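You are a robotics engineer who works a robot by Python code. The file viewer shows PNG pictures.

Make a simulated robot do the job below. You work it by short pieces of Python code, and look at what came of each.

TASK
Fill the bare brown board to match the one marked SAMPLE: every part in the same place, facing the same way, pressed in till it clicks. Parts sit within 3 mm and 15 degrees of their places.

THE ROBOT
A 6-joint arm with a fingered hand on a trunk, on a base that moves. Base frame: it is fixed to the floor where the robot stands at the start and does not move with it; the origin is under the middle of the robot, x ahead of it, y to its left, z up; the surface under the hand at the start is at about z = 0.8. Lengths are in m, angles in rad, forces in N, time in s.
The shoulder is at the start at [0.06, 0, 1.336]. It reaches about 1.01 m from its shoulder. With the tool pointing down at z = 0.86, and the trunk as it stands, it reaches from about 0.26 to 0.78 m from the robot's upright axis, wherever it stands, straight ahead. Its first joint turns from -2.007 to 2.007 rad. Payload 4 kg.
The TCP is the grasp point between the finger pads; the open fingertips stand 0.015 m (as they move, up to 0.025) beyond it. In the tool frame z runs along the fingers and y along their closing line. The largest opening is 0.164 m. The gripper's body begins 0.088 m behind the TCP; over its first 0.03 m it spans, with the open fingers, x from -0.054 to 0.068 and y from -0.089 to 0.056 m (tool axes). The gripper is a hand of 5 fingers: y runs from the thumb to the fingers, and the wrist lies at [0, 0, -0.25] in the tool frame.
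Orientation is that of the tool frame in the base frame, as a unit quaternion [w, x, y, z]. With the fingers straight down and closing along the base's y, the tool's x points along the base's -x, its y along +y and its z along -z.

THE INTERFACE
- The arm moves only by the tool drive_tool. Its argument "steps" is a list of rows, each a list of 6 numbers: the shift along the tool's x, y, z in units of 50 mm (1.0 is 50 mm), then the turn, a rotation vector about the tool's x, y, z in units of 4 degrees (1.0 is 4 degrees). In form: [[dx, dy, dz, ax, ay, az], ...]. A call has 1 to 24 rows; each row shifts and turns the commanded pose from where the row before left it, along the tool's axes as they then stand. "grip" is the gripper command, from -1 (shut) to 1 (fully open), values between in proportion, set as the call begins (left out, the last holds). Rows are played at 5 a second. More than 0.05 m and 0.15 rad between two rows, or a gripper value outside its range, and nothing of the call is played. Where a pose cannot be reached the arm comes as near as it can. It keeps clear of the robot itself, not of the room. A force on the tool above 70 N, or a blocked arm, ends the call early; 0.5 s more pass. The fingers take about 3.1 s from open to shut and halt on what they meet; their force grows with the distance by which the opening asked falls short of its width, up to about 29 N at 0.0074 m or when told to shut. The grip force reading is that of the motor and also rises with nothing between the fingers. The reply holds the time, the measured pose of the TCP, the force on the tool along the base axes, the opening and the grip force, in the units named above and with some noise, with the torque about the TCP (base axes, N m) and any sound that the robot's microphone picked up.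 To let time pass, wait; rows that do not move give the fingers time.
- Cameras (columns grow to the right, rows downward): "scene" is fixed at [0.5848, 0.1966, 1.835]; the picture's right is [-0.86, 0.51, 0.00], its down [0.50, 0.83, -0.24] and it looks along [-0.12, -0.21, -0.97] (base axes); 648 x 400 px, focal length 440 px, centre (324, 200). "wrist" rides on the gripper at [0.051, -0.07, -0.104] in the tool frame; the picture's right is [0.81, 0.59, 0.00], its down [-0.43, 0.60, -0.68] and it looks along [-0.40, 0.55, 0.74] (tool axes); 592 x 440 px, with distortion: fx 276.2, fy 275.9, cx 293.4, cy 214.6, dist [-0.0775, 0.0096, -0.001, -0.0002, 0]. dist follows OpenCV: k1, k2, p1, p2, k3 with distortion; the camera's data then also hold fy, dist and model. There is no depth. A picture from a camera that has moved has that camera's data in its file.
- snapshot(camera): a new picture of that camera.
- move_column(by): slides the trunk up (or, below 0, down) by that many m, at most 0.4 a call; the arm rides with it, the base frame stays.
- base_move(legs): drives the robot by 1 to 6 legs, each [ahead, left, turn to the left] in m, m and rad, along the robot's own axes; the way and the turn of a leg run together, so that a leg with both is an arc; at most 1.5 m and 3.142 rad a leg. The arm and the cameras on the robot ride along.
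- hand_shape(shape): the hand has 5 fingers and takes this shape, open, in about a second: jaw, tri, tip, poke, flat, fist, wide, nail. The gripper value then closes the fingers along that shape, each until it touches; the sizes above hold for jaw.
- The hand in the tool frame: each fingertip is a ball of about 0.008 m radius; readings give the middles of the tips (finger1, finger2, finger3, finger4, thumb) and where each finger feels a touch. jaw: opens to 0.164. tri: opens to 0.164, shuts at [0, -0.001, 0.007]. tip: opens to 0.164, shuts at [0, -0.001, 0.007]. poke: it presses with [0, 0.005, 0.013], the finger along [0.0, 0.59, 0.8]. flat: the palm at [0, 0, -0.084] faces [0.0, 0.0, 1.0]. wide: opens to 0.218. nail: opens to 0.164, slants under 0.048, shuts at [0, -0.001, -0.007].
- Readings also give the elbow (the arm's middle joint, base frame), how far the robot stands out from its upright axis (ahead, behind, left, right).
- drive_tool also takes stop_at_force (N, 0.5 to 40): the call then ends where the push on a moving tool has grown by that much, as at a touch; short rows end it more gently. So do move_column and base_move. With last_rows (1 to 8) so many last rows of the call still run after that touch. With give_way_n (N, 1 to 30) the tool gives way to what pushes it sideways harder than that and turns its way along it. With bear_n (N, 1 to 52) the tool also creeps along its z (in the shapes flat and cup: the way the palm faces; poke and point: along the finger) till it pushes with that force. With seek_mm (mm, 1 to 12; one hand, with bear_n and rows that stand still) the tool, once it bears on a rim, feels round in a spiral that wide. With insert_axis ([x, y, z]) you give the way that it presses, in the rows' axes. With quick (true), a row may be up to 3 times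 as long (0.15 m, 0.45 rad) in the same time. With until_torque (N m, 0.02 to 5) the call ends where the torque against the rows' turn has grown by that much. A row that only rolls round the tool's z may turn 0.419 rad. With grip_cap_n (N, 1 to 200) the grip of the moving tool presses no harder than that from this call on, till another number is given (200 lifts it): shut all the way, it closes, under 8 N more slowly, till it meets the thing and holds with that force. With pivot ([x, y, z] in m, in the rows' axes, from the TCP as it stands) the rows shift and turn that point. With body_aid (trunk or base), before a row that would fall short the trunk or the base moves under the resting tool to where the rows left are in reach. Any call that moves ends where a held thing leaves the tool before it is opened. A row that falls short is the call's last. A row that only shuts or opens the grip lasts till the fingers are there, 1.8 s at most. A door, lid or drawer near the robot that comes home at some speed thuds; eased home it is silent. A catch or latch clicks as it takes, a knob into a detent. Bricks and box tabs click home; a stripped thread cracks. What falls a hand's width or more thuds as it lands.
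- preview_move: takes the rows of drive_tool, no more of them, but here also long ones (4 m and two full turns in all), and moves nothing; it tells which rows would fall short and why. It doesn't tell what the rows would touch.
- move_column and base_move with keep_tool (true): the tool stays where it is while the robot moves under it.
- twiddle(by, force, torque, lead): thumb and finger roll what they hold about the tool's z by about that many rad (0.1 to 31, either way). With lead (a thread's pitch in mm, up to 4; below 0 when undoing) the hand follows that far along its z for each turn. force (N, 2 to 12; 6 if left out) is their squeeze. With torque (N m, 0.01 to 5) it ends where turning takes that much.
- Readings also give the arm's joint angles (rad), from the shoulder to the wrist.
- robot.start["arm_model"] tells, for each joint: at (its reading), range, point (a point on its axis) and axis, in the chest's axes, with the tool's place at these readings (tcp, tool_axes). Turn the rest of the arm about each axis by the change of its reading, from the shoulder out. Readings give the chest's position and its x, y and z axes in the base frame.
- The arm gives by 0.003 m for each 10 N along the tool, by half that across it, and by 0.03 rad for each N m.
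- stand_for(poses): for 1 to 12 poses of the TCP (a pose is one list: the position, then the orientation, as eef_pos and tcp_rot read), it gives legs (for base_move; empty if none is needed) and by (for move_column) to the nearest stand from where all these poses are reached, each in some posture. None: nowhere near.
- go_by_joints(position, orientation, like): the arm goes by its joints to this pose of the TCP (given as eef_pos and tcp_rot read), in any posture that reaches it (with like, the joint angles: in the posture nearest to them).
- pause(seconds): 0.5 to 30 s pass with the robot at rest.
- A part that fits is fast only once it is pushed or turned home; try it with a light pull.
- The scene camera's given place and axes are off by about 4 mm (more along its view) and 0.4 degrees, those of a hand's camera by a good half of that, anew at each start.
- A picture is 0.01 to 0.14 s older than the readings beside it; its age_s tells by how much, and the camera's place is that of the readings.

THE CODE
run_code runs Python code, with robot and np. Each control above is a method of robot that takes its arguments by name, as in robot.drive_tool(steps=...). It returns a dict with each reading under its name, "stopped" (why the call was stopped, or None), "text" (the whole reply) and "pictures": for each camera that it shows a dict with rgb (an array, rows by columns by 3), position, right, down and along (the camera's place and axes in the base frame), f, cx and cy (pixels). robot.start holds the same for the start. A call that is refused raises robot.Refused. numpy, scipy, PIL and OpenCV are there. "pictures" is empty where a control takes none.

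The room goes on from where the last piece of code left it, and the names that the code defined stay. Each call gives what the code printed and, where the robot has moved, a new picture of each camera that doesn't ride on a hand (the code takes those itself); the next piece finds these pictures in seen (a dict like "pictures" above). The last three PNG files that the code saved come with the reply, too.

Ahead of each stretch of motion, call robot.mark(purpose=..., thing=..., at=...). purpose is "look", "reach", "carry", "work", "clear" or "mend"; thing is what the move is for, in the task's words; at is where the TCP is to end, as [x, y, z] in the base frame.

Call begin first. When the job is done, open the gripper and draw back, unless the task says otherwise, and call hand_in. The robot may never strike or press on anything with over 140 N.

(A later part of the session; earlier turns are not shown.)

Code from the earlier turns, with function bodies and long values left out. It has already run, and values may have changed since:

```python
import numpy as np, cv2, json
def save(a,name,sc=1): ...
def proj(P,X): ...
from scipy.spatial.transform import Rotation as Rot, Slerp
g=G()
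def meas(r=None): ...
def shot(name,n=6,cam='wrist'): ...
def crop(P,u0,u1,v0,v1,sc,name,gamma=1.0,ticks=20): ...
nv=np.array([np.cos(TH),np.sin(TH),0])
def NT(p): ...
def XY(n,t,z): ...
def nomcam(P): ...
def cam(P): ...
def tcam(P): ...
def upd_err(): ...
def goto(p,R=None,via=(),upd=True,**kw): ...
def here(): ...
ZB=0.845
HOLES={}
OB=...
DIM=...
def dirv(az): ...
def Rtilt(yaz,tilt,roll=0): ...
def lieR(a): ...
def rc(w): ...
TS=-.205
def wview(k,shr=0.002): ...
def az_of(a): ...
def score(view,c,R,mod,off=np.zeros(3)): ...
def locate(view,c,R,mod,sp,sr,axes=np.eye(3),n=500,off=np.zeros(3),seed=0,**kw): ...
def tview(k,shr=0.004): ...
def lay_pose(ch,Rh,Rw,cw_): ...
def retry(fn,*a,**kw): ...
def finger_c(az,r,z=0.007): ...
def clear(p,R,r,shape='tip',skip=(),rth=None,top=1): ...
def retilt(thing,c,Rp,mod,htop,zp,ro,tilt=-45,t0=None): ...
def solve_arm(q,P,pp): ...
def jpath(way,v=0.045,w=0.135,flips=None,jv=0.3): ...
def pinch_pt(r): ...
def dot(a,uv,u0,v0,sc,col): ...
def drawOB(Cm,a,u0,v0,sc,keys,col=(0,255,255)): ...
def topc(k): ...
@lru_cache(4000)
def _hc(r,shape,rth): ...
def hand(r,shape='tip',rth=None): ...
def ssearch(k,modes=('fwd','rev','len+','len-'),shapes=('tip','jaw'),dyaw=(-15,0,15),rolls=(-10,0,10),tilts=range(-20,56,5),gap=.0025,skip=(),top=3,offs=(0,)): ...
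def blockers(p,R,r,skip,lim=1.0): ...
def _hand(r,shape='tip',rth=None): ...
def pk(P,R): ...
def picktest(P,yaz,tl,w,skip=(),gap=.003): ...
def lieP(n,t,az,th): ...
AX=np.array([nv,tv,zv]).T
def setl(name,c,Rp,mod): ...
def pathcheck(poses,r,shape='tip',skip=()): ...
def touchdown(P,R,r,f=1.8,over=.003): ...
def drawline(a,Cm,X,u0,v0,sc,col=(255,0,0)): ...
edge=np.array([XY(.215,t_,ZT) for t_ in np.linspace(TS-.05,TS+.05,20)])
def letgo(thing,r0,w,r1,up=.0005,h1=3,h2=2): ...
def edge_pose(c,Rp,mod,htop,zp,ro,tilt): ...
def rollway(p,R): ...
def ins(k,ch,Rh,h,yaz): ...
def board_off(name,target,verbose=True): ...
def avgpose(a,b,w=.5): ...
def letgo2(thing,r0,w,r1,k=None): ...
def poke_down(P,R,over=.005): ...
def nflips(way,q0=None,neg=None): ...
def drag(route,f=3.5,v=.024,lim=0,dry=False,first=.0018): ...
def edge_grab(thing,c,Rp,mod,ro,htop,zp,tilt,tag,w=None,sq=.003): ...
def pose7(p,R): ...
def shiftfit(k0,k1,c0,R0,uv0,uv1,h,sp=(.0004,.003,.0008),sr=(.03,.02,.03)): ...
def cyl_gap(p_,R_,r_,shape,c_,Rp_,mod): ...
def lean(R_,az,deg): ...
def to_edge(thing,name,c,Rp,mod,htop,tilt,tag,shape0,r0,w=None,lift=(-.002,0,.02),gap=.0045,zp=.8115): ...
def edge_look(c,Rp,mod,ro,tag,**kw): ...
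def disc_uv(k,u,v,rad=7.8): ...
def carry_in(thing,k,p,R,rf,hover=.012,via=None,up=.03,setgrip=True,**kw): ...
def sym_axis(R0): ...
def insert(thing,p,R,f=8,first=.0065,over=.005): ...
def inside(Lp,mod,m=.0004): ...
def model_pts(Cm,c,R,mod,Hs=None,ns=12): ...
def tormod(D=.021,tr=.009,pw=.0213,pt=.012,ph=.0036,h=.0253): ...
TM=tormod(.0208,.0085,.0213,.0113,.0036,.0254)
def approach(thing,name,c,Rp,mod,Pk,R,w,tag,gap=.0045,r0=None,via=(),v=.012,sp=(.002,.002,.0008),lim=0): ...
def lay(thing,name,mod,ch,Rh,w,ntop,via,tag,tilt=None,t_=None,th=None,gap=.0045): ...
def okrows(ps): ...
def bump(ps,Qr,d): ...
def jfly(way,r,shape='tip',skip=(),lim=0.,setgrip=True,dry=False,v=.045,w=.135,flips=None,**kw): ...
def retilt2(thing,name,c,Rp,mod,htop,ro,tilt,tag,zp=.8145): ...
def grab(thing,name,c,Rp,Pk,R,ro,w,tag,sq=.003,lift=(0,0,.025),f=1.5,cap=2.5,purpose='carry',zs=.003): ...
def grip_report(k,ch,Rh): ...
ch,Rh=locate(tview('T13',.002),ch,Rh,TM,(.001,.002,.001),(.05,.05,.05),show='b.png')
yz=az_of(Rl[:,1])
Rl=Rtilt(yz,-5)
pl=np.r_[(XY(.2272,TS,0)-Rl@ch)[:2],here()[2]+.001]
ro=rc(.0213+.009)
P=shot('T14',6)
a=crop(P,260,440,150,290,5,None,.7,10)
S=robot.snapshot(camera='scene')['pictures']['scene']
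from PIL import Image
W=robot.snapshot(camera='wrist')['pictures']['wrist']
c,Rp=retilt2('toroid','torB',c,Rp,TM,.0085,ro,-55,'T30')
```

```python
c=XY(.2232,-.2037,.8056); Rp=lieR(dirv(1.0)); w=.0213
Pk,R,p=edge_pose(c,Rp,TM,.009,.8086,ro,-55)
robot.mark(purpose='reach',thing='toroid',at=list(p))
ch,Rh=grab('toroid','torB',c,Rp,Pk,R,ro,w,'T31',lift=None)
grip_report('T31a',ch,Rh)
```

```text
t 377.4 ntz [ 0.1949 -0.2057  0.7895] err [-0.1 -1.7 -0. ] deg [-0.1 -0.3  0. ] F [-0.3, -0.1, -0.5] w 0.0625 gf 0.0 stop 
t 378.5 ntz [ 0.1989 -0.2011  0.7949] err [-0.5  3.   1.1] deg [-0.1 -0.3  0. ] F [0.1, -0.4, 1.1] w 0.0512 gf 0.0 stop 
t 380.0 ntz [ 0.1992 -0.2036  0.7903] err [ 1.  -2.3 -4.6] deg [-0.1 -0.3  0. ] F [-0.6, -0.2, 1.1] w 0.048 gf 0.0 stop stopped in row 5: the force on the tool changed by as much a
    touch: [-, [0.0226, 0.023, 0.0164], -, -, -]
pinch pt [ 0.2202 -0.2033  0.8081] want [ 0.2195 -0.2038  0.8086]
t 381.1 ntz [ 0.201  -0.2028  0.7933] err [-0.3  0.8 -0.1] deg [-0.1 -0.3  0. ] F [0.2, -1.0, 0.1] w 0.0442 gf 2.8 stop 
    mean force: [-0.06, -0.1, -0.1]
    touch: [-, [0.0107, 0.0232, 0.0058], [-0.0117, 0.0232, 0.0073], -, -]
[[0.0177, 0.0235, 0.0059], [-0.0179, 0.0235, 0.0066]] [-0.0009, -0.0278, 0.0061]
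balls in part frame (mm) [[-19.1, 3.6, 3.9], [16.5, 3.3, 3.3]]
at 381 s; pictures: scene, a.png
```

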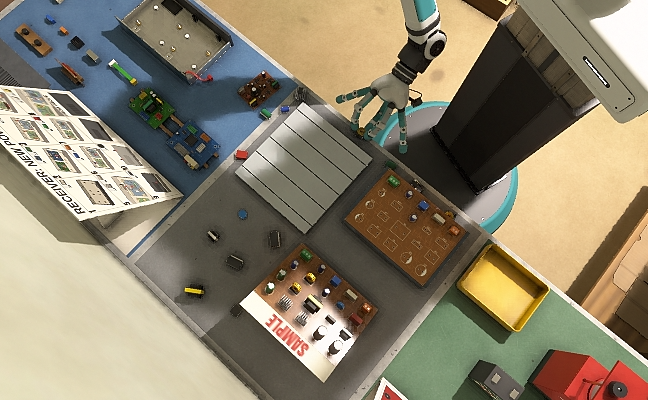

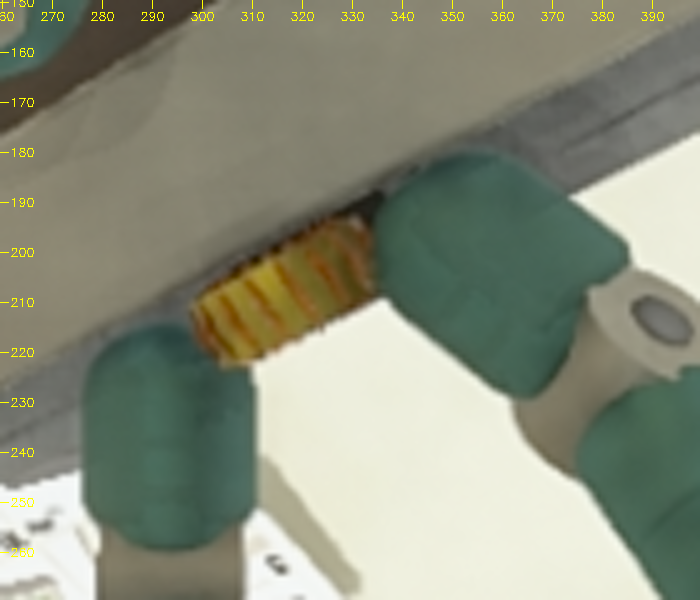

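```python
robot.mark(purpose='carry',thing='toroid',at=list(here()+XY(.008,0,.025)))
r=retry(goto,here()+XY(.008,0,.025),v=.01,via=[(here()+XY(0,0,.008),g.R)])
P2=shot('T31b',6); save(crop(P2,260,400,150,270,6,None,.7,10),'a.png'); print(r['fingertips'])
ch0=ch.copy(); ch0[0]=0
ch,Rh=locate(tview('T31b'),ch0,Rh,TM,(.0005,.0012,.0012),(.08,.03,.03),show='b.png'); grip_report('T31b',ch,Rh)
print(ch,Rh.round(3))
```

```text
t 382.7 ntz [ 0.2095 -0.2039  0.8185] err [ 0.4 -0.2  0.1] deg [-0.1 -0.3  0. ] F [0.1, 0.3, -0.5] w 0.0414 gf 0.0 stop 
    touch: [-, [0.0107, 0.0233, 0.0068], [-0.0121, 0.0234, 0.0083], -, -]
[[0.1117, -0.0375, -0.01], [0.0183, 0.0229, 0.0079], [-0.0179, 0.0235, 0.0066], [-0.1127, -0.0367, -0.0106], [-0.0004, -0.0289, 0.0062]]
coarse [ 0.  -0.3  0.3] [-2.9  0.6 -0.6] 29.1
fit d [ 0.4 -0.2  0.3] rot [ 3.6 -0.1  0. ] sd [0.3 0.5 0.7] [0.4 1.4 1.1] n 59 rms 0.46 dims [21.3 11.3 25.4]
balls in part frame (mm) [[-17.9, 2.7, 2.6], [18.3, 4.0, 3.8]]
[0.0004 0.0222 0.0118] [[-1.    -0.002 -0.012]
 [ 0.005  0.83  -0.558]
 [ 0.011 -0.558 -0.83 ]]
at 383 s; pictures: scene, a.png, b.png
```

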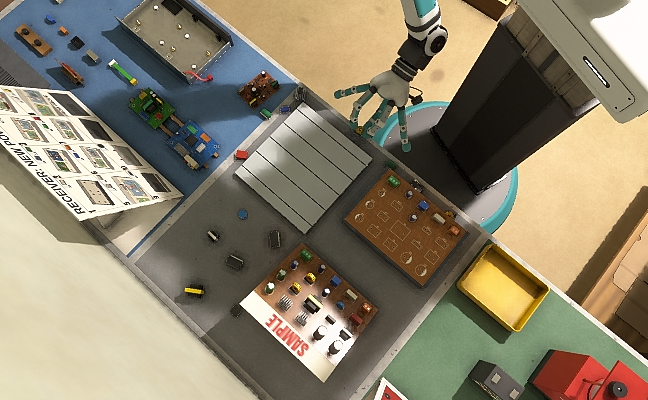

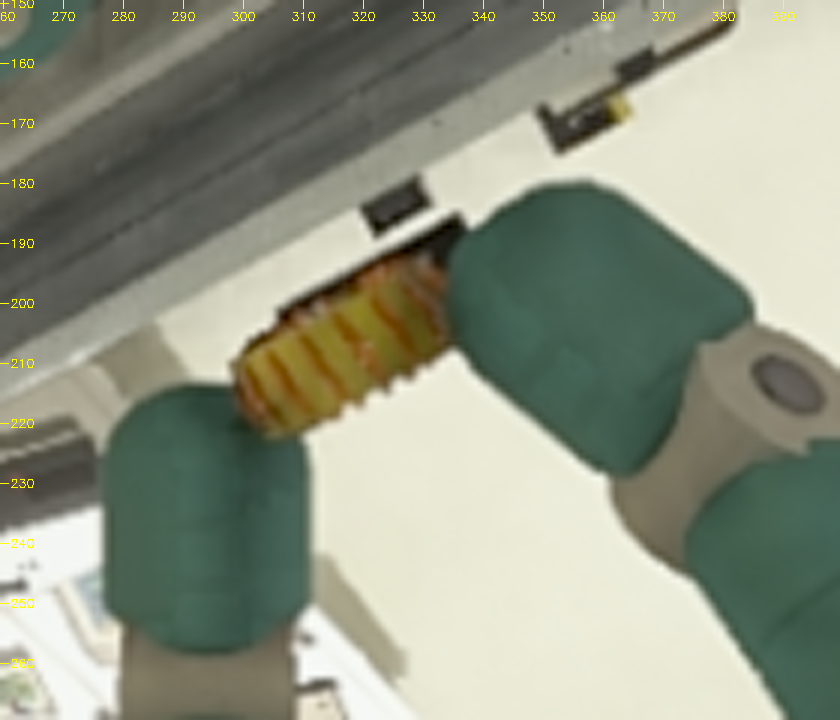

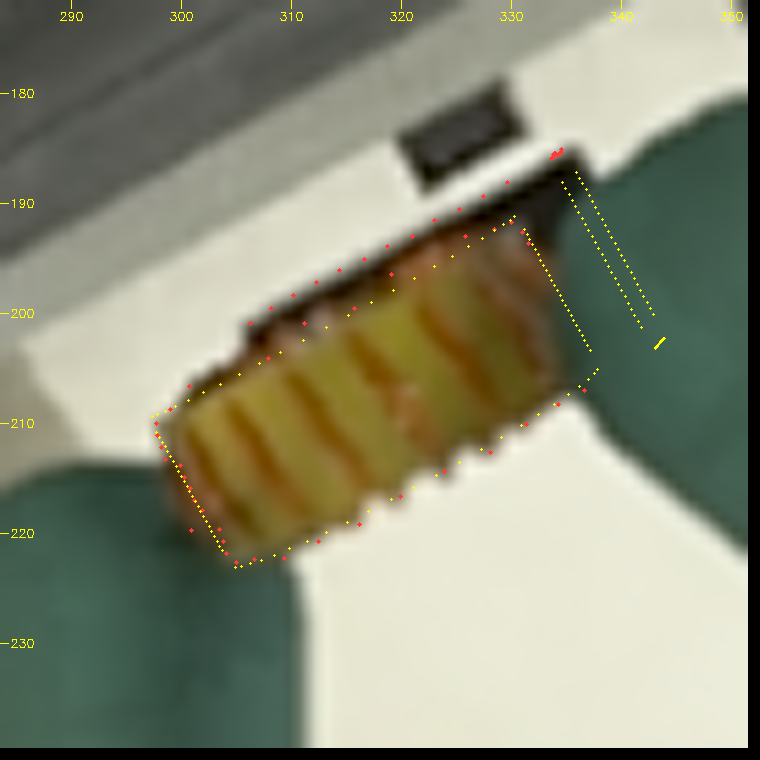

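```python
Cm=tcam('T31b')
def showmod(k,c,R,mod,name='b.png',box=(285,355,170,240),sc=11,gamma=.7):
    Cm=tcam(k); a=crop(g.pics[k],box[0],box[1],box[2],box[3],sc,None,gamma,10)
    for pt in proj(Cm,c+model_pts(Cm,c,R,mod,None,25)[0]@R.T): cv2.circle(a,tuple(((pt-[box[0],box[2]]+.5)*sc).astype(int).tolist()),1,(255,255,0),-1)
    if name: save(a,name)
    return a
ims=[]
f=np.array(g.pics['T31b']['r']['fingertips'])[1:3].mean(0)
for d in(-10,-5,5,10):
    Q=Rot.from_euler('x',d,degrees=True).as_matrix(); ims.append(showmod('T31b',f+Q@(ch-f),Q@Rh,TM,None,sc=8))
save(np.vstack([np.hstack(ims[:2]),np.hstack(ims[2:])]),'a.png')
```

```text
at 383 s; pictures: a.png
```

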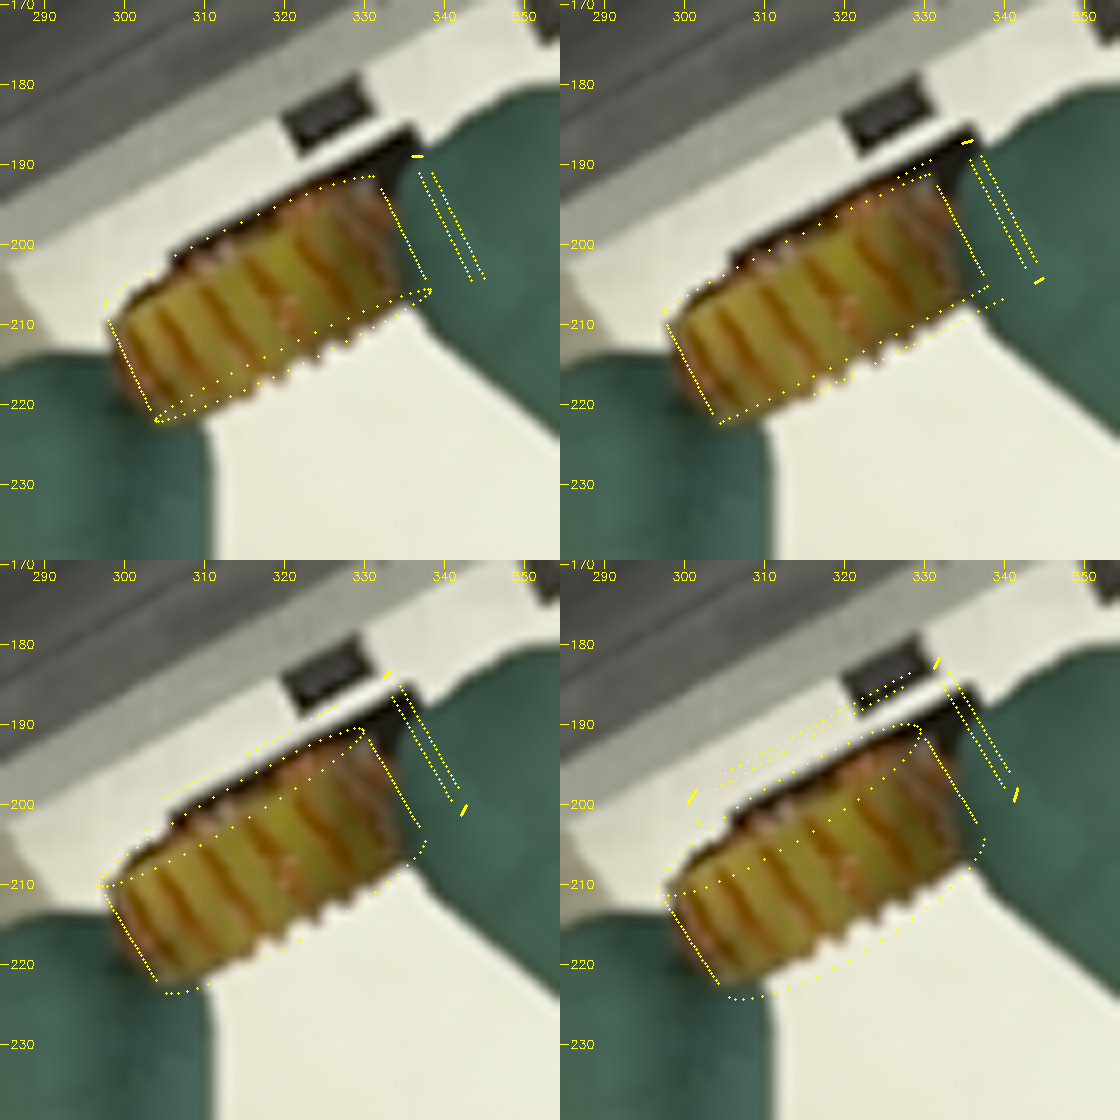

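```python
g.rf=g.rl
p,R=ins('L14',ch,Rh,.0254,0)
r=carry_in('toroid','L14',p,R,g.rl,hover=.010,setgrip=False,via=[(XY(.24,-.13,.905),Rtilt(0,-5))])
P2=shot('T32',6); save(crop(P2,240,400,140,270,6,None,.7,10),'a.png'); print(r['fingertips'],r['joint angles'])
do=board_off('T32','L14')
```

```text
ins yaz -0.3 tilt 33.9 roll -0.7 pinch h 16.1
clearance 6.8 ('table', 'th') 0 / 13
t 386.5 ntz [ 0.31   -0.0141  0.8904] err [-0.9  2.1  0.5] deg [-0.3 -0.1  0.2] F [0.3, 1.0, 0.1] w 0.0416 gf 0.1 stop 
    touch: [-, [0.0112, 0.0233, 0.0067], [-0.0122, 0.0244, 0.0065], -, -]
[[0.1117, -0.0375, -0.01], [0.017, 0.0224, 0.0063], [-0.0158, 0.023, 0.0068], [-0.1127, -0.0367, -0.0106], [-0.0004, -0.0289, 0.0062]] [-0.297, 1.278, 0.0, 1.628, -0.035, 0.824, 0.016]
board offset mm [1.85 2.39] [('L9', 1, [2.1, 2.4]), ('L9', -1, [2.0, 2.6]), ('C15', 1, [1.5, 1.9]), ('C15', -1, [1.8, 2.1]), ('Q4', 1, [2.0, 2.7]), ('Q4', -1, [2.0, 2.6]), ('V12', -1, [1.3, 2.7]), ('C5', 1, [2.1, 2.2]), ('L6', -1, [1.6, 3.0])]
at 387 s; pictures: scene, a.png
```

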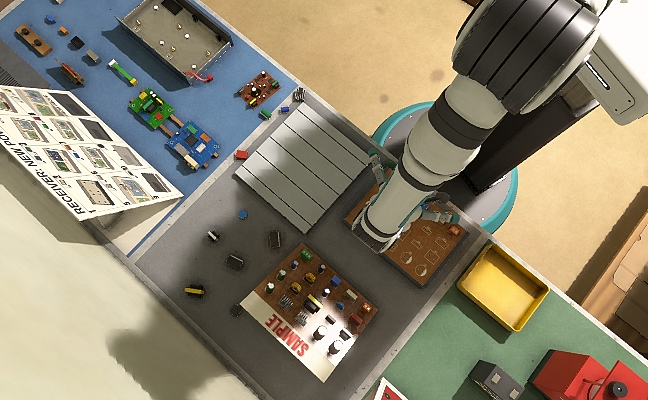

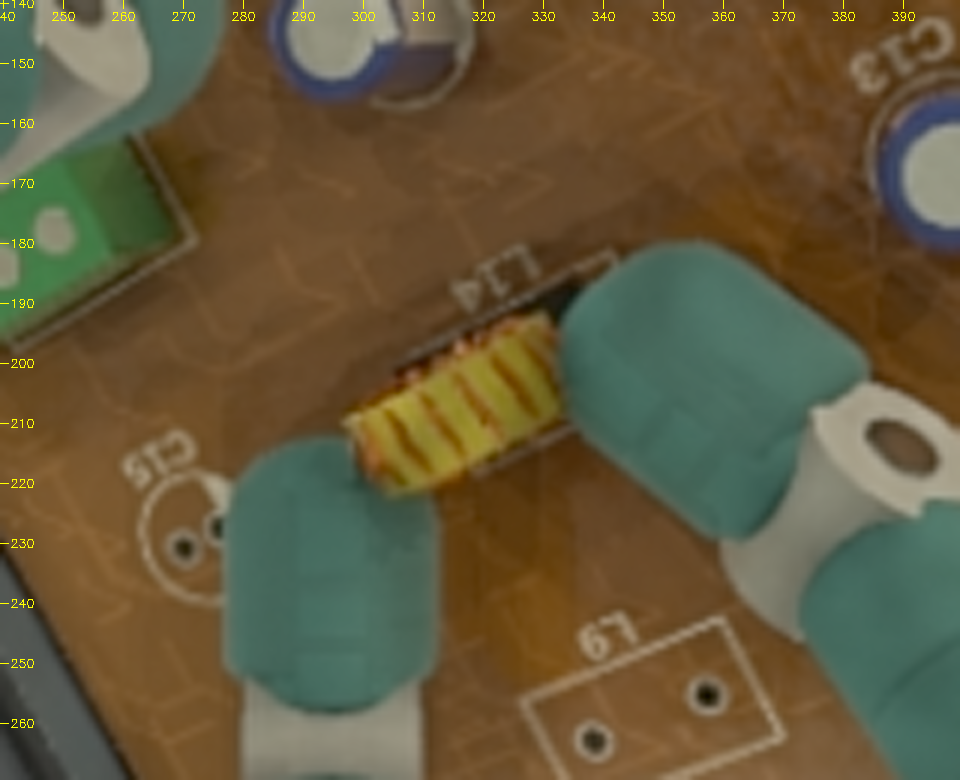

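```python
ch2,Rh2=locate(tview('T32'),ch,Rh,TM,(.0005,.001,.001),(.06,.03,.03),show='b.png'); grip_report('T32',ch2,Rh2)
print(ch2,Rh2.round(3))
a=np.hstack([showmod('T32',ch,Rh,TM,None,sc=9),showmod('T32',ch2,Rh2,TM,None,sc=9,gamma=.5)]); save(a,'a.png')
```

```text
coarse [ 0.3 -0.1 -0.3] [-3.6 -1.  -1. ] 28.2
fit d [-0.1 -0.  -0.3] rot [ 0.9 -0.1 -1.5] sd [0.3 0.5 0.6] [0.4 1.6 1.2] n 56 rms 0.54 dims [21.3 11.3 25.4]
balls in part frame (mm) [[-16.4, 3.8, 3.4], [16.4, 2.6, 3.4]]
[0.0006 0.0221 0.0112] [[-0.999  0.043 -0.022]
 [ 0.047  0.802 -0.596]
 [-0.008 -0.596 -0.803]]
at 387 s; pictures: b.png, a.png
```

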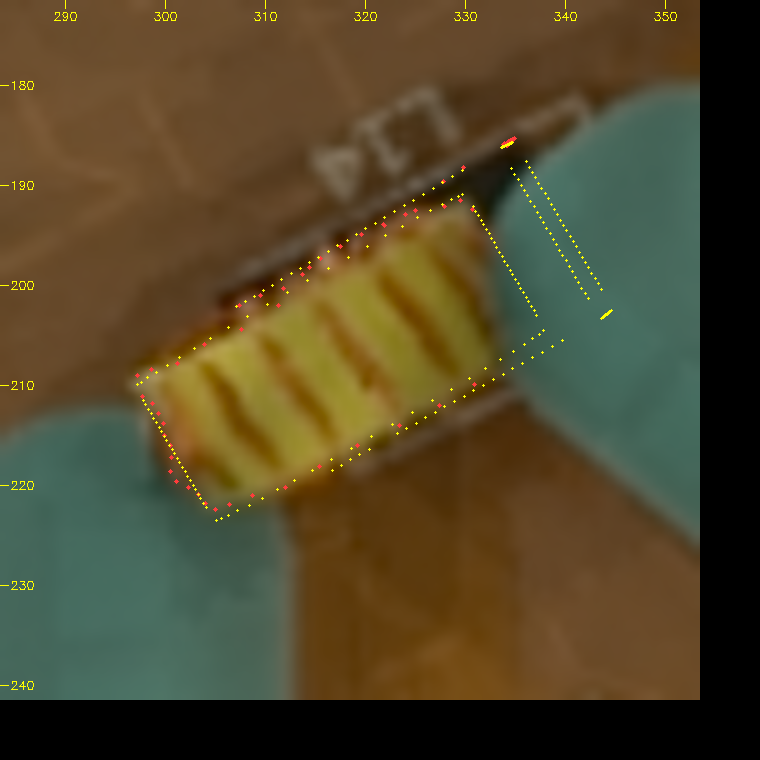

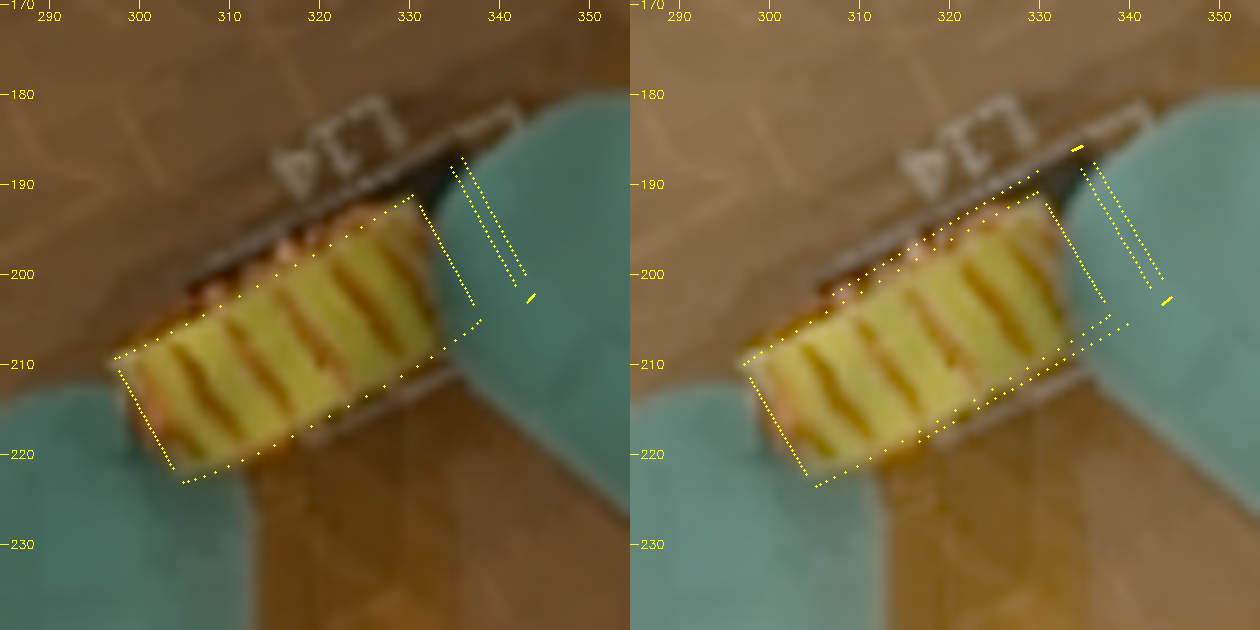

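```python
ch,Rh=avgpose((ch,Rh),(ch2,Rh2),.3)
p,R=ins('L14',ch,Rh,.0254,0)
r=insert('toroid',p+do,R,f=2.5,over=.002)
P2=shot('T33',6); save(crop(P2,260,400,150,270,6,None,.7,10),'a.png'); print(r['fingertips'])
```

```text
ins yaz -1.2 tilt 34.7 roll -0.8 pinch h 15.9
t 387.6 ntz [ 0.3111 -0.0154  0.8853] err [-0.7 -1.9 -1.1] deg [-0.2 -0.1  0.4] F [0.1, 0.0, -0.1] w 0.0413 gf 0.2 stop 
    touch: [-, [0.0108, 0.0236, 0.0076], [-0.011, 0.0238, 0.0071], -, -]
hover error [-1.2 -1.6  5.4]
t 389.1 ntz [ 0.3125 -0.0125  0.8847] err [ 0.5  3.2 -0.6] deg [-0.2 -0.1  0.4] F [0.6, 0.4, 0.5] w 0.0413 gf 0.1 stop stopped in row 5: the force on the tool changed by as much a
    touch: [-, [0.0114, 0.0228, 0.0057], [-0.0105, 0.0231, 0.0072], -, -]
vs seat (n,t,z mm) [0.2 1.3 4.8] no snap
[[0.1117, -0.0375, -0.01], [0.0173, 0.0234, 0.0057], [-0.017, 0.0232, 0.0054], [-0.1127, -0.0367, -0.0106], [-0.0004, -0.0289, 0.0062]]
at 389 s; pictures: scene, a.png
```

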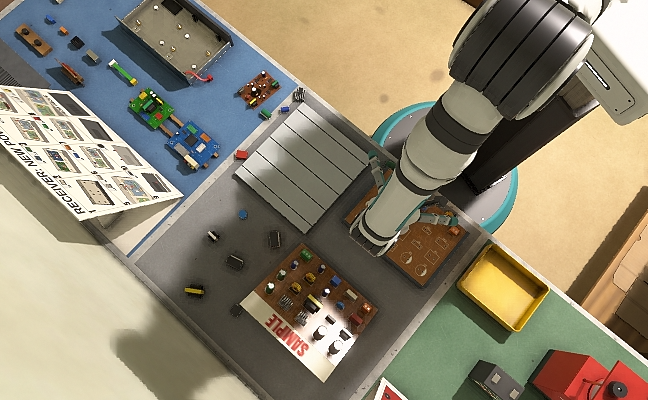

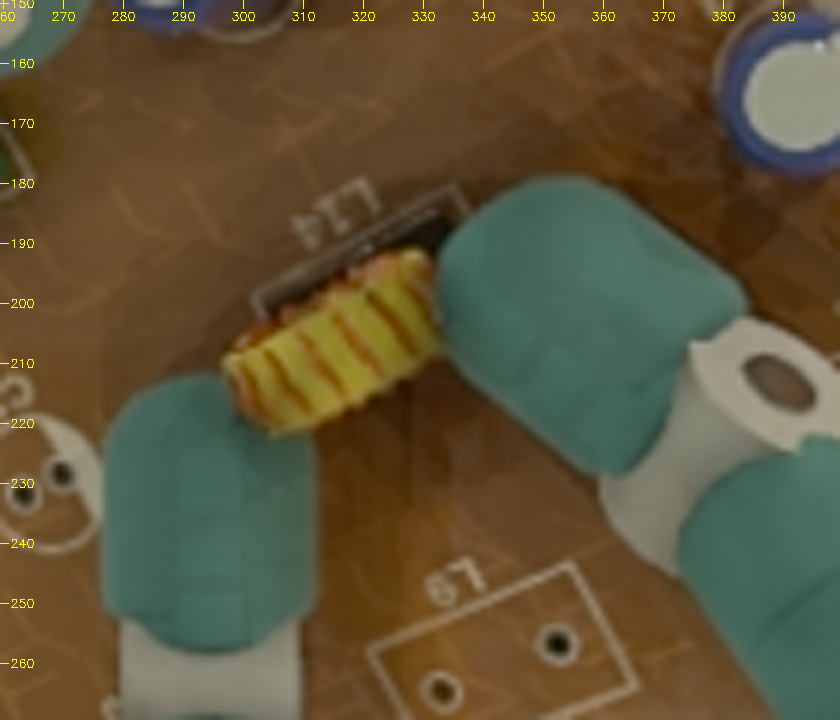

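```python
do=board_off('T33','L14')
ch2,Rh2=locate(tview('T33'),ch,Rh,TM,(.0005,.001,.001),(.06,.03,.04),show='b.png'); grip_report('T33',ch2,Rh2)
def where(k,site,ch,Rh,h,do):
    n_=nomcam(g.pics[k]); cw=n_['pt']+n_['Rt']@ch; Rw=n_['Rt']@Rh; b=cw-Rw[:,2]*h/2; pin=b-Rw[:,2]*.004; H=XY(HOLES[site][0],HOLES[site][1],ZB)+do
    print('base',(NT(b-H)*1e3).round(1),'pins',(NT(pin-H)*1e3).round(1),'lean n,t',np.degrees(NT(Rw[:,2])[:2]).round(1),'yaw',round((az_of(Rw[:,0]))%180-90,1)); return pin-H
where('T33','L14',ch,Rh,.0254,do); where('T33','L14',ch2,Rh2,.0254,do)
a=crop(g.pics['T33'],285,355,170,240,11,None,.5,10); Cm=cam('T33')
def drawsite(a,Cm,site,do,z,u0,v0,sc,grow=0.,col=(0,255,255)):
    w_,th,h=np.array(DIM[site])/1e3; n,t,_=HOLES[site]
    X=np.array([XY(n+i*(th/2+grow),t+j*(w_/2+grow),ZB+z)+do for i,j in((-1,-1),(-1,1),(1,1),(1,-1),(-1,-1))])
    cv2.polylines(a,[((proj(Cm,X)-[u0,v0]+.5)*sc).astype(np.int32)],False,col,1)
drawsite(a,Cm,'L14',do,0,285,170,11,.0015); drawsite(a,Cm,'L14',do,.0045,285,170,11,0,(255,0,0)); save(a,'a.png')
```

```text
board offset mm [1.48 2.21] [('L9', 1, [1.6, 2.2]), ('L9', -1, [1.6, 2.3]), ('C15', -1, [1.2, 1.8]), ('Q4', 1, [1.5, 2.4]), ('Q4', -1, [1.4, 2.3]), ('V12', -1, [1.3, 2.9]), ('C5', 1, [1.7, 1.9])]
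coarse [-0.  -0.9  0.2] [3.2 0.3 0.3] 26.7
fit d [ 0.2 -0.3 -0.1] rot [ 1.2  3.2 -1.2] sd [0.3 0.5 0.6] [1.4 1.7 1.2] n 37 rms 0.5 dims [21.3 11.3 25.4]
balls in part frame (mm) [[-17.0, 4.9, 2.7], [17.2, 5.1, 5.6]]
base [0.6 1.4 4.8] pins [0.6 1.4 0.8] lean n,t [-0.   0.3] yaw 0.5
base [-1.4  2.3  5.5] pins [-1.7  2.5  1.5] lean n,t [ 4.3 -3.1] yaw -0.9
at 389 s; pictures: b.png, a.png
```

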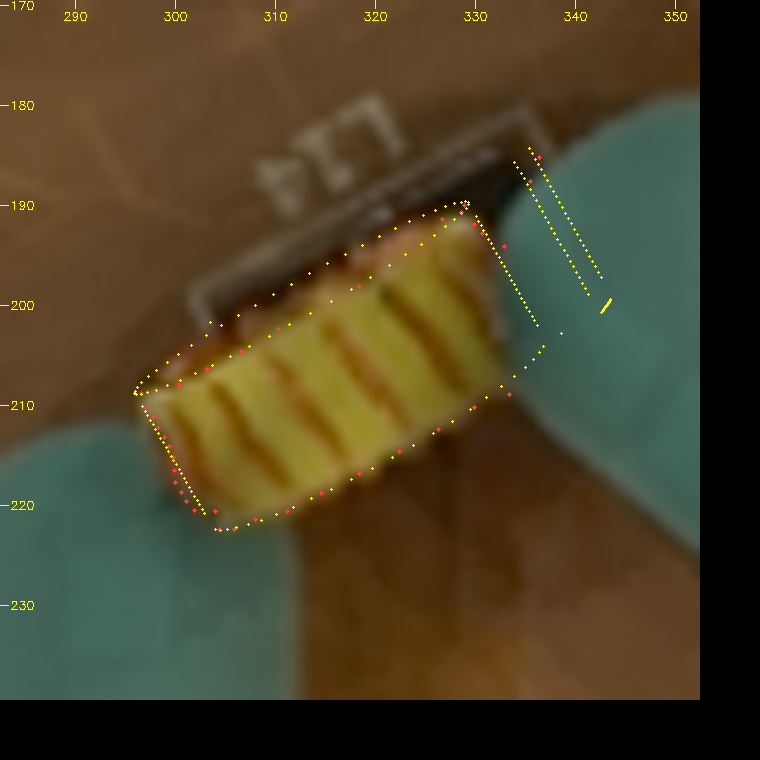

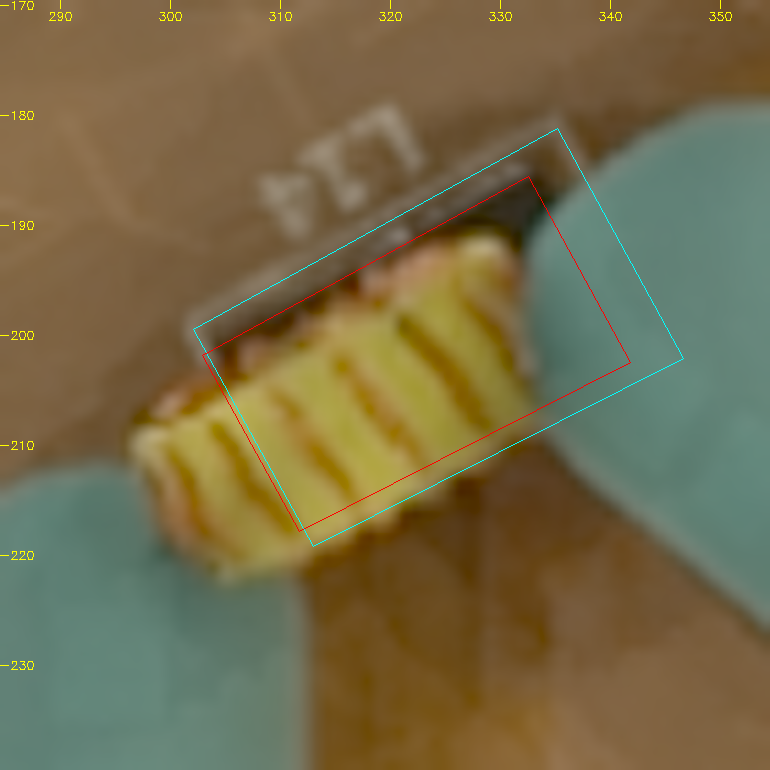

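```python
ps=p+do
tgt=here()+XY(0,-.0010,0)
r=goto(tgt-[0,0,.006],R,via=[(tgt-[0,0,.0005],R)],v=.001,w=.03,stop_at_force=3,upd=False); g.R=R
print('vs seat',(NT(meas()[0]-ps)*1e3).round(1))
P2=shot('T34',6); do=board_off('T34','L14',False); where('T34','L14',ch,Rh,.0254,do)
a=crop(g.pics['T34'],275,365,165,245,9,None,.5,10); Cm=cam('T34'); drawsite(a,Cm,'L14',do,0,275,165,9,.0015); save(a,'a.png'); print(r['fingertips'])
```

```text
t 390.6 ntz [ 0.3129 -0.0132  0.8843] err [ 0.5 -0.5 -0.4] deg [-0.2 -0.1  0.4] F [0.9, 0.9, 3.0] w 0.0416 gf 0.0 stop stopped in row 5: the force on the tool changed by as much a
    touch: [-, [0.0105, 0.0234, 0.0062], [-0.0111, 0.0221, 0.0073], -, -]
vs seat [0.9 0.8 4.4]
base [0.9 0.7 4.5] pins [1.  0.7 0.5] lean n,t [-0.2  0.3] yaw 0.5
[[0.1117, -0.0375, -0.01], [0.0173, 0.0234, 0.0057], [-0.0166, 0.0232, 0.0067], [-0.1127, -0.0367, -0.0106], [-0.0004, -0.0289, 0.0062]]
at 391 s; pictures: scene, a.png
```

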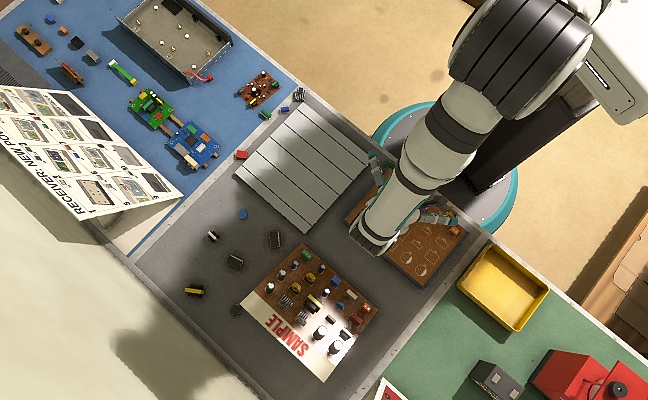

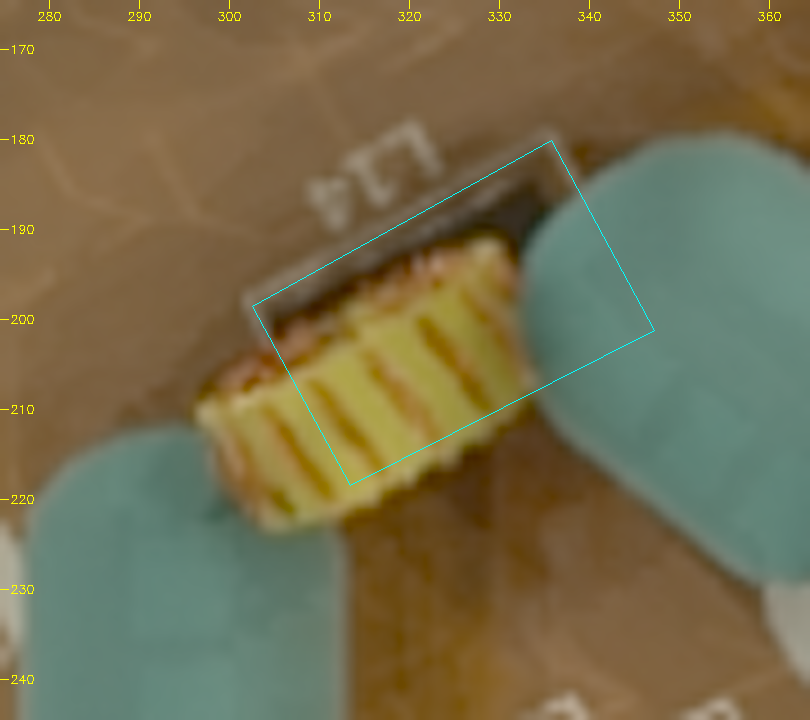

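```python
tgt=here()+XY(-.0003,-.0003,0)
r=goto(tgt-[0,0,.009],R,v=.0015,w=.03,stop_at_force=5,upd=False); g.R=R
print('vs seat',(NT(meas()[0]-ps)*1e3).round(1))
P2=shot('T35',6); do=board_off('T35','L14',False); where('T35','L14',ch,Rh,.0254,do)
a=crop(g.pics['T35'],275,365,165,245,9,None,.5,10); Cm=cam('T35'); drawsite(a,Cm,'L14',do,0,275,165,9,.0015); save(a,'a.png'); print(r['fingertips'])
```

```text
t 392.2 ntz [ 0.3144 -0.0149  0.882 ] err [ 2.  -1.2 -2.3] deg [-0.1 -0.4  0.6] F [1.0, 1.0, 5.0] w 0.0412 gf 0.1 stop stopped in row 5: the force on the tool changed by as much a
    touch: [-, [0.0113, 0.0227, 0.0071], [-0.0113, 0.0242, 0.0062], -, -]
vs seat [ 2.5 -0.9  2.1]
base [2.7 0.2 2.2] pins [ 2.8  0.2 -1.8] lean n,t [-0.4  0.2] yaw 0.6
[[0.1117, -0.0375, -0.01], [0.0171, 0.024, 0.0065], [-0.0167, 0.0226, 0.0064], [-0.1127, -0.0367, -0.0106], [-0.0004, -0.0289, 0.0062]]
at 392 s; pictures: scene, a.png
```

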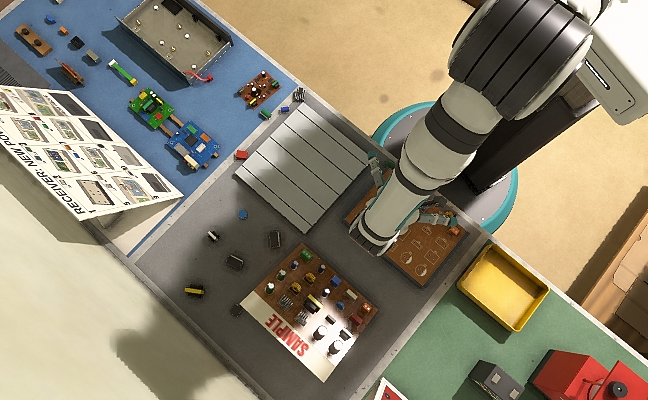

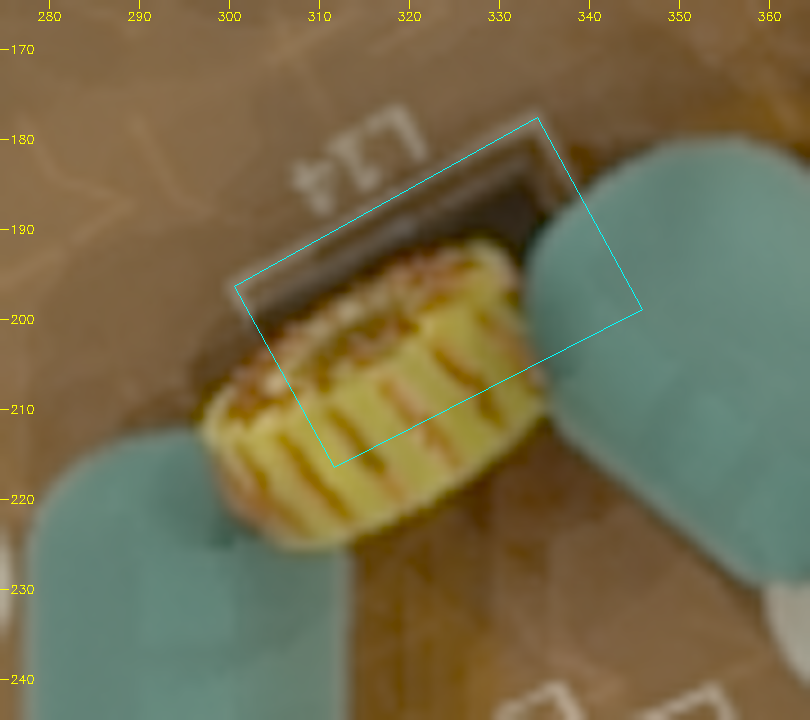

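```python
f=np.array(g.pics['T35']['r']['fingertips'])[1:3].mean(0); Q=Rot.from_euler('x',10,degrees=True).as_matrix()
ch3,Rh3=locate(tview('T35'),f+Q@(ch-f),Q@Rh,TM,(.0005,.0015,.0015),(.08,.03,.04),show='b.png'); grip_report('T35',ch3,Rh3)
where('T35','L14',ch3,Rh3,.0254,do)
showmod('T35',ch3,Rh3,TM,'a.png',gamma=.5);
```

```text
coarse [ 0.   0.5 -1.5] [-4.2  0.3 -2.4] 24.9
fit d [-0.  -0.2  0.5] rot [3.5 0.4 1.8] sd [0.3 0.5 0.6] [0.4 0.8 0.6] n 89 rms 0.52 dims [21.3 11.3 25.4]
balls in part frame (mm) [[-16.7, 4.2, 2.0], [17.1, 2.4, 3.7]]
base [0.8 0.5 3.7] pins [ 0.2  0.5 -0.2] lean n,t [ 8.8 -0.8] yaw 0.5
at 392 s; pictures: b.png, a.png
```

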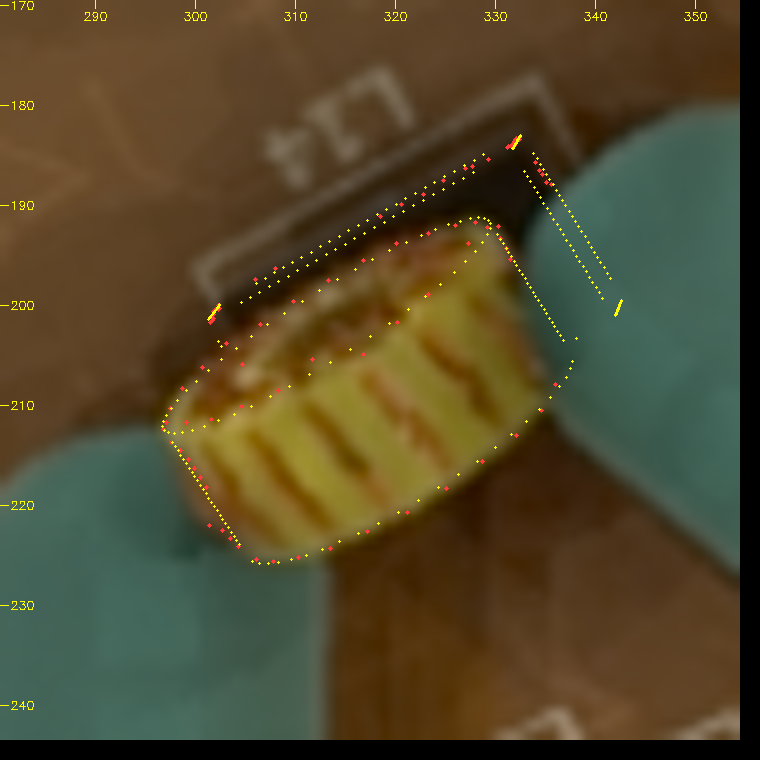

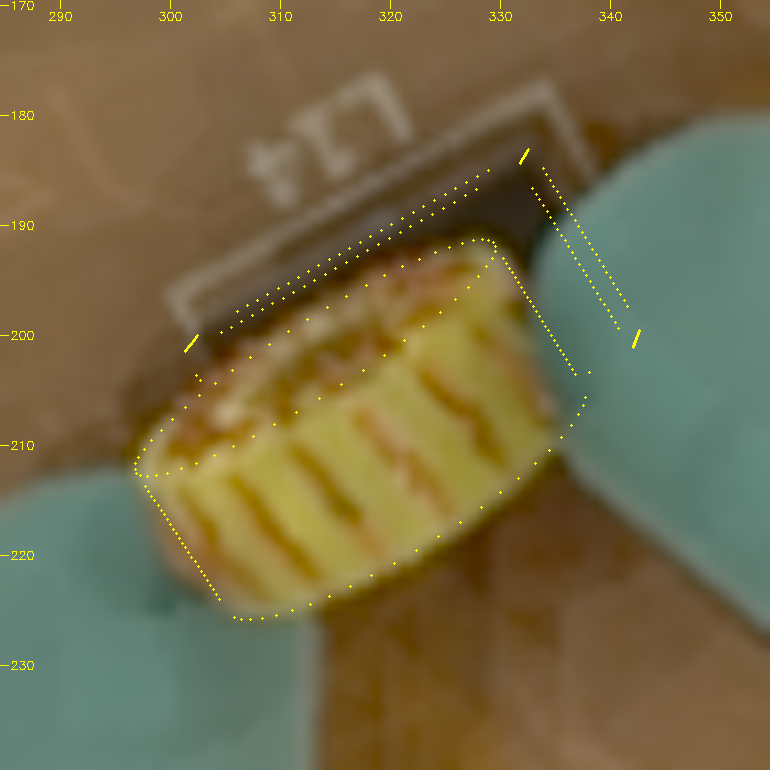

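```python
tgt=here()+XY(-.0032,-.0002,-.0003)
r=goto(tgt,R,v=.001,w=.03,hold=1,upd=False); g.R=R
print('vs seat',(NT(meas()[0]-ps)*1e3).round(1))
def check(tag,site,ch,Rh,mod,box=(275,365,165,245),sp=(.0005,.0012,.0012),sr=(.08,.03,.04)):
    P2=shot(tag,6); do=board_off(tag,site,False); h=mod[1][2]
    c3,R3=locate(tview(tag),ch,Rh,mod,sp,sr,show='b.png'); grip_report(tag,c3,R3); where(tag,site,c3,R3,h,do)
    sc=int(810/(box[1]-box[0])); a=crop(g.pics[tag],*box,sc,None,.5,10); drawsite(a,cam(tag),site,do,0,box[0],box[2],sc,.0015); save(a,'a.png'); return c3,R3,do
f=np.array(g.last['fingertips'])[1:3].mean(0); Q=Rot.from_euler('x',-6,degrees=True).as_matrix()
ch4,Rh4,do=check('T36','L14',f+Q@(ch3-f),Q@Rh3,TM)
```

```text
t 393.5 ntz [ 0.3109 -0.0145  0.8834] err [-0.4  0.5  1.7] deg [ 0.  -0.4  0.5] F [0.5, 0.8, 5.0] w 0.0411 gf 0.0 stop 
    touch: [-, [0.0107, 0.0226, 0.0062], [-0.0116, 0.0245, 0.0073], -, -]
vs seat [-1.  -0.6  3.5]
coarse [-0.1 -0.4 -0.7] [-5.1 -1.5 -1.8] 27.0
fit d [0.1 0.3 0.4] rot [ 1.7  0.2 -0.2] sd [0.3 0.5 0.7] [0.5 1.5 1.2] n 53 rms 0.54 dims [21.3 11.3 25.4]
balls in part frame (mm) [[-16.1, 3.7, 1.4], [17.1, 1.3, 2.4]]
base [-0.2  0.3  5. ] pins [-0.2  0.4  1. ] lean n,t [-0.5 -0.7] yaw 3.3
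at 394 s; pictures: scene, b.png, a.png
```

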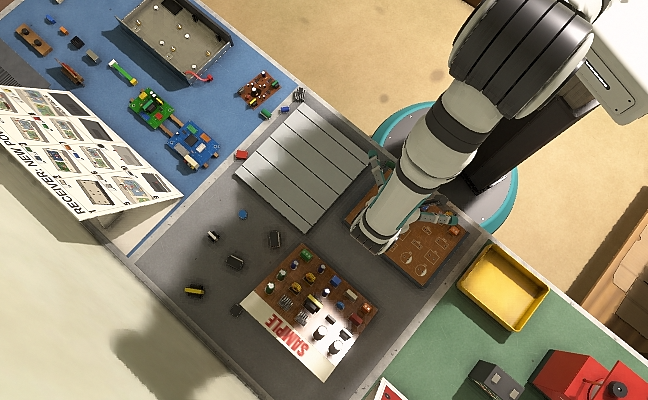

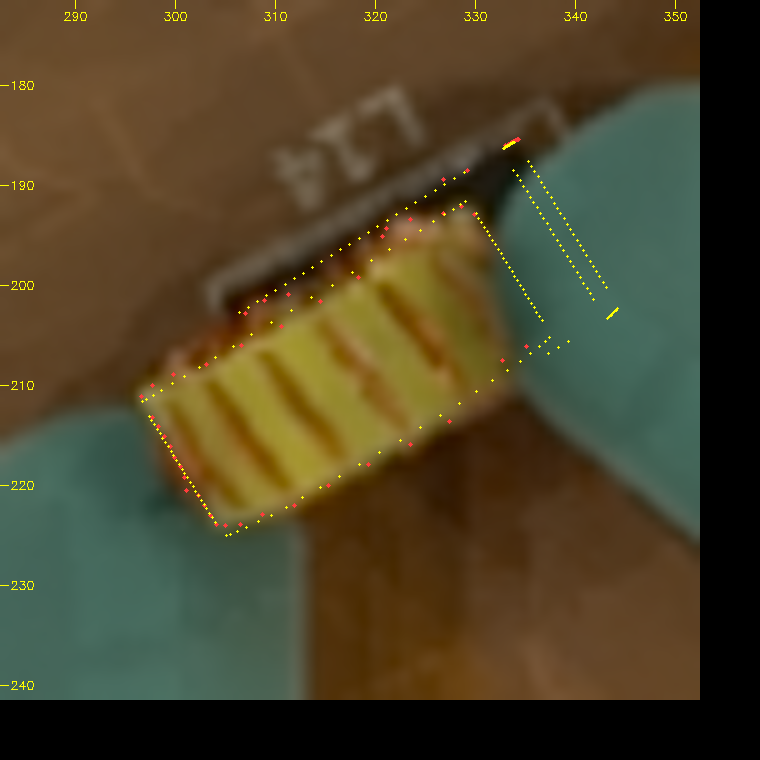

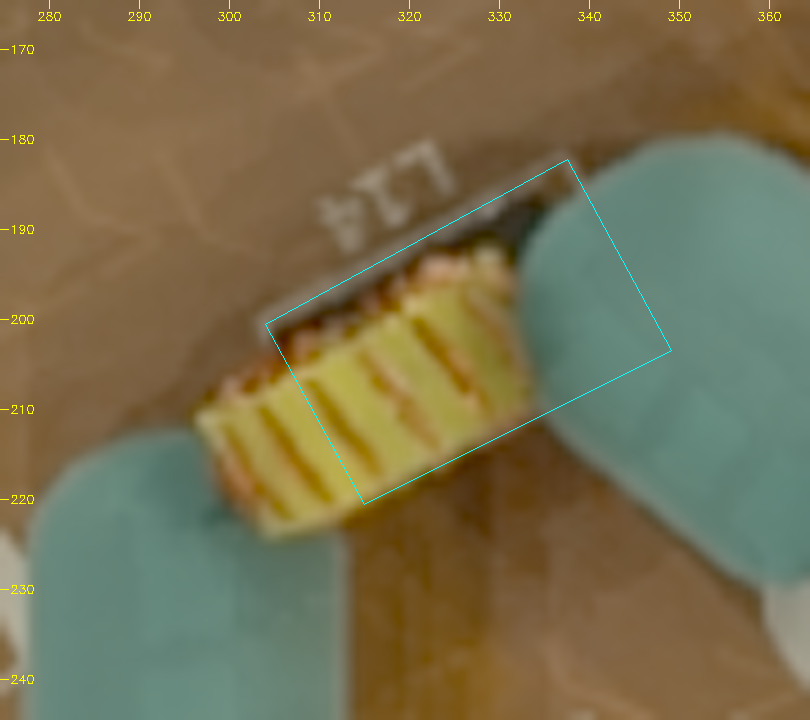

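```python
tgt=here()+XY(-.0002,0,0)
r=goto(tgt-[0,0,.009],R,v=.0015,w=.03,stop_at_force=4.5,upd=False); g.R=R
print('vs seat',(NT(meas()[0]-ps)*1e3).round(1),'SNAP' if 'snap' in r['text'] else 'no snap')
ch5,Rh5,do=check('T37','L14',ch4,Rh4,TM)
```

```text
t 395.5 ntz [ 0.3101 -0.0147  0.8765] err [-1.2  0.1 -5.2] deg [-0.2 -0.4  0.1] F [0.4, 1.7, 0.6] w 0.042 gf 0.0 stop stopped in row 6: the force on the tool changed by as much a
    touch: [-, [0.0109, 0.0229, 0.0063], [-0.0114, 0.0242, 0.0046], -, -]
    heard: snap
vs seat [-1.9 -0.7 -3.4] SNAP
coarse [-0.6  1.8 -1.1] [-3.3  0.2  2.9] 26.4
fit d [0.2 0.2 0.3] rot [0.5 0.5 1.6] sd [0.4 0.5 0.7] [0.6 1.7 1.5] n 35 rms 0.53 dims [21.3 11.3 25.4]
balls in part frame (mm) [[-17.0, 2.3, 1.4], [15.8, 2.4, 0.9]]
base [ 1.4 -1.5 -2.4] pins [ 1.7 -1.6 -6.4] lean n,t [-3.1  1.5] yaw -1.3
at 395 s; pictures: scene, b.png, a.png
```

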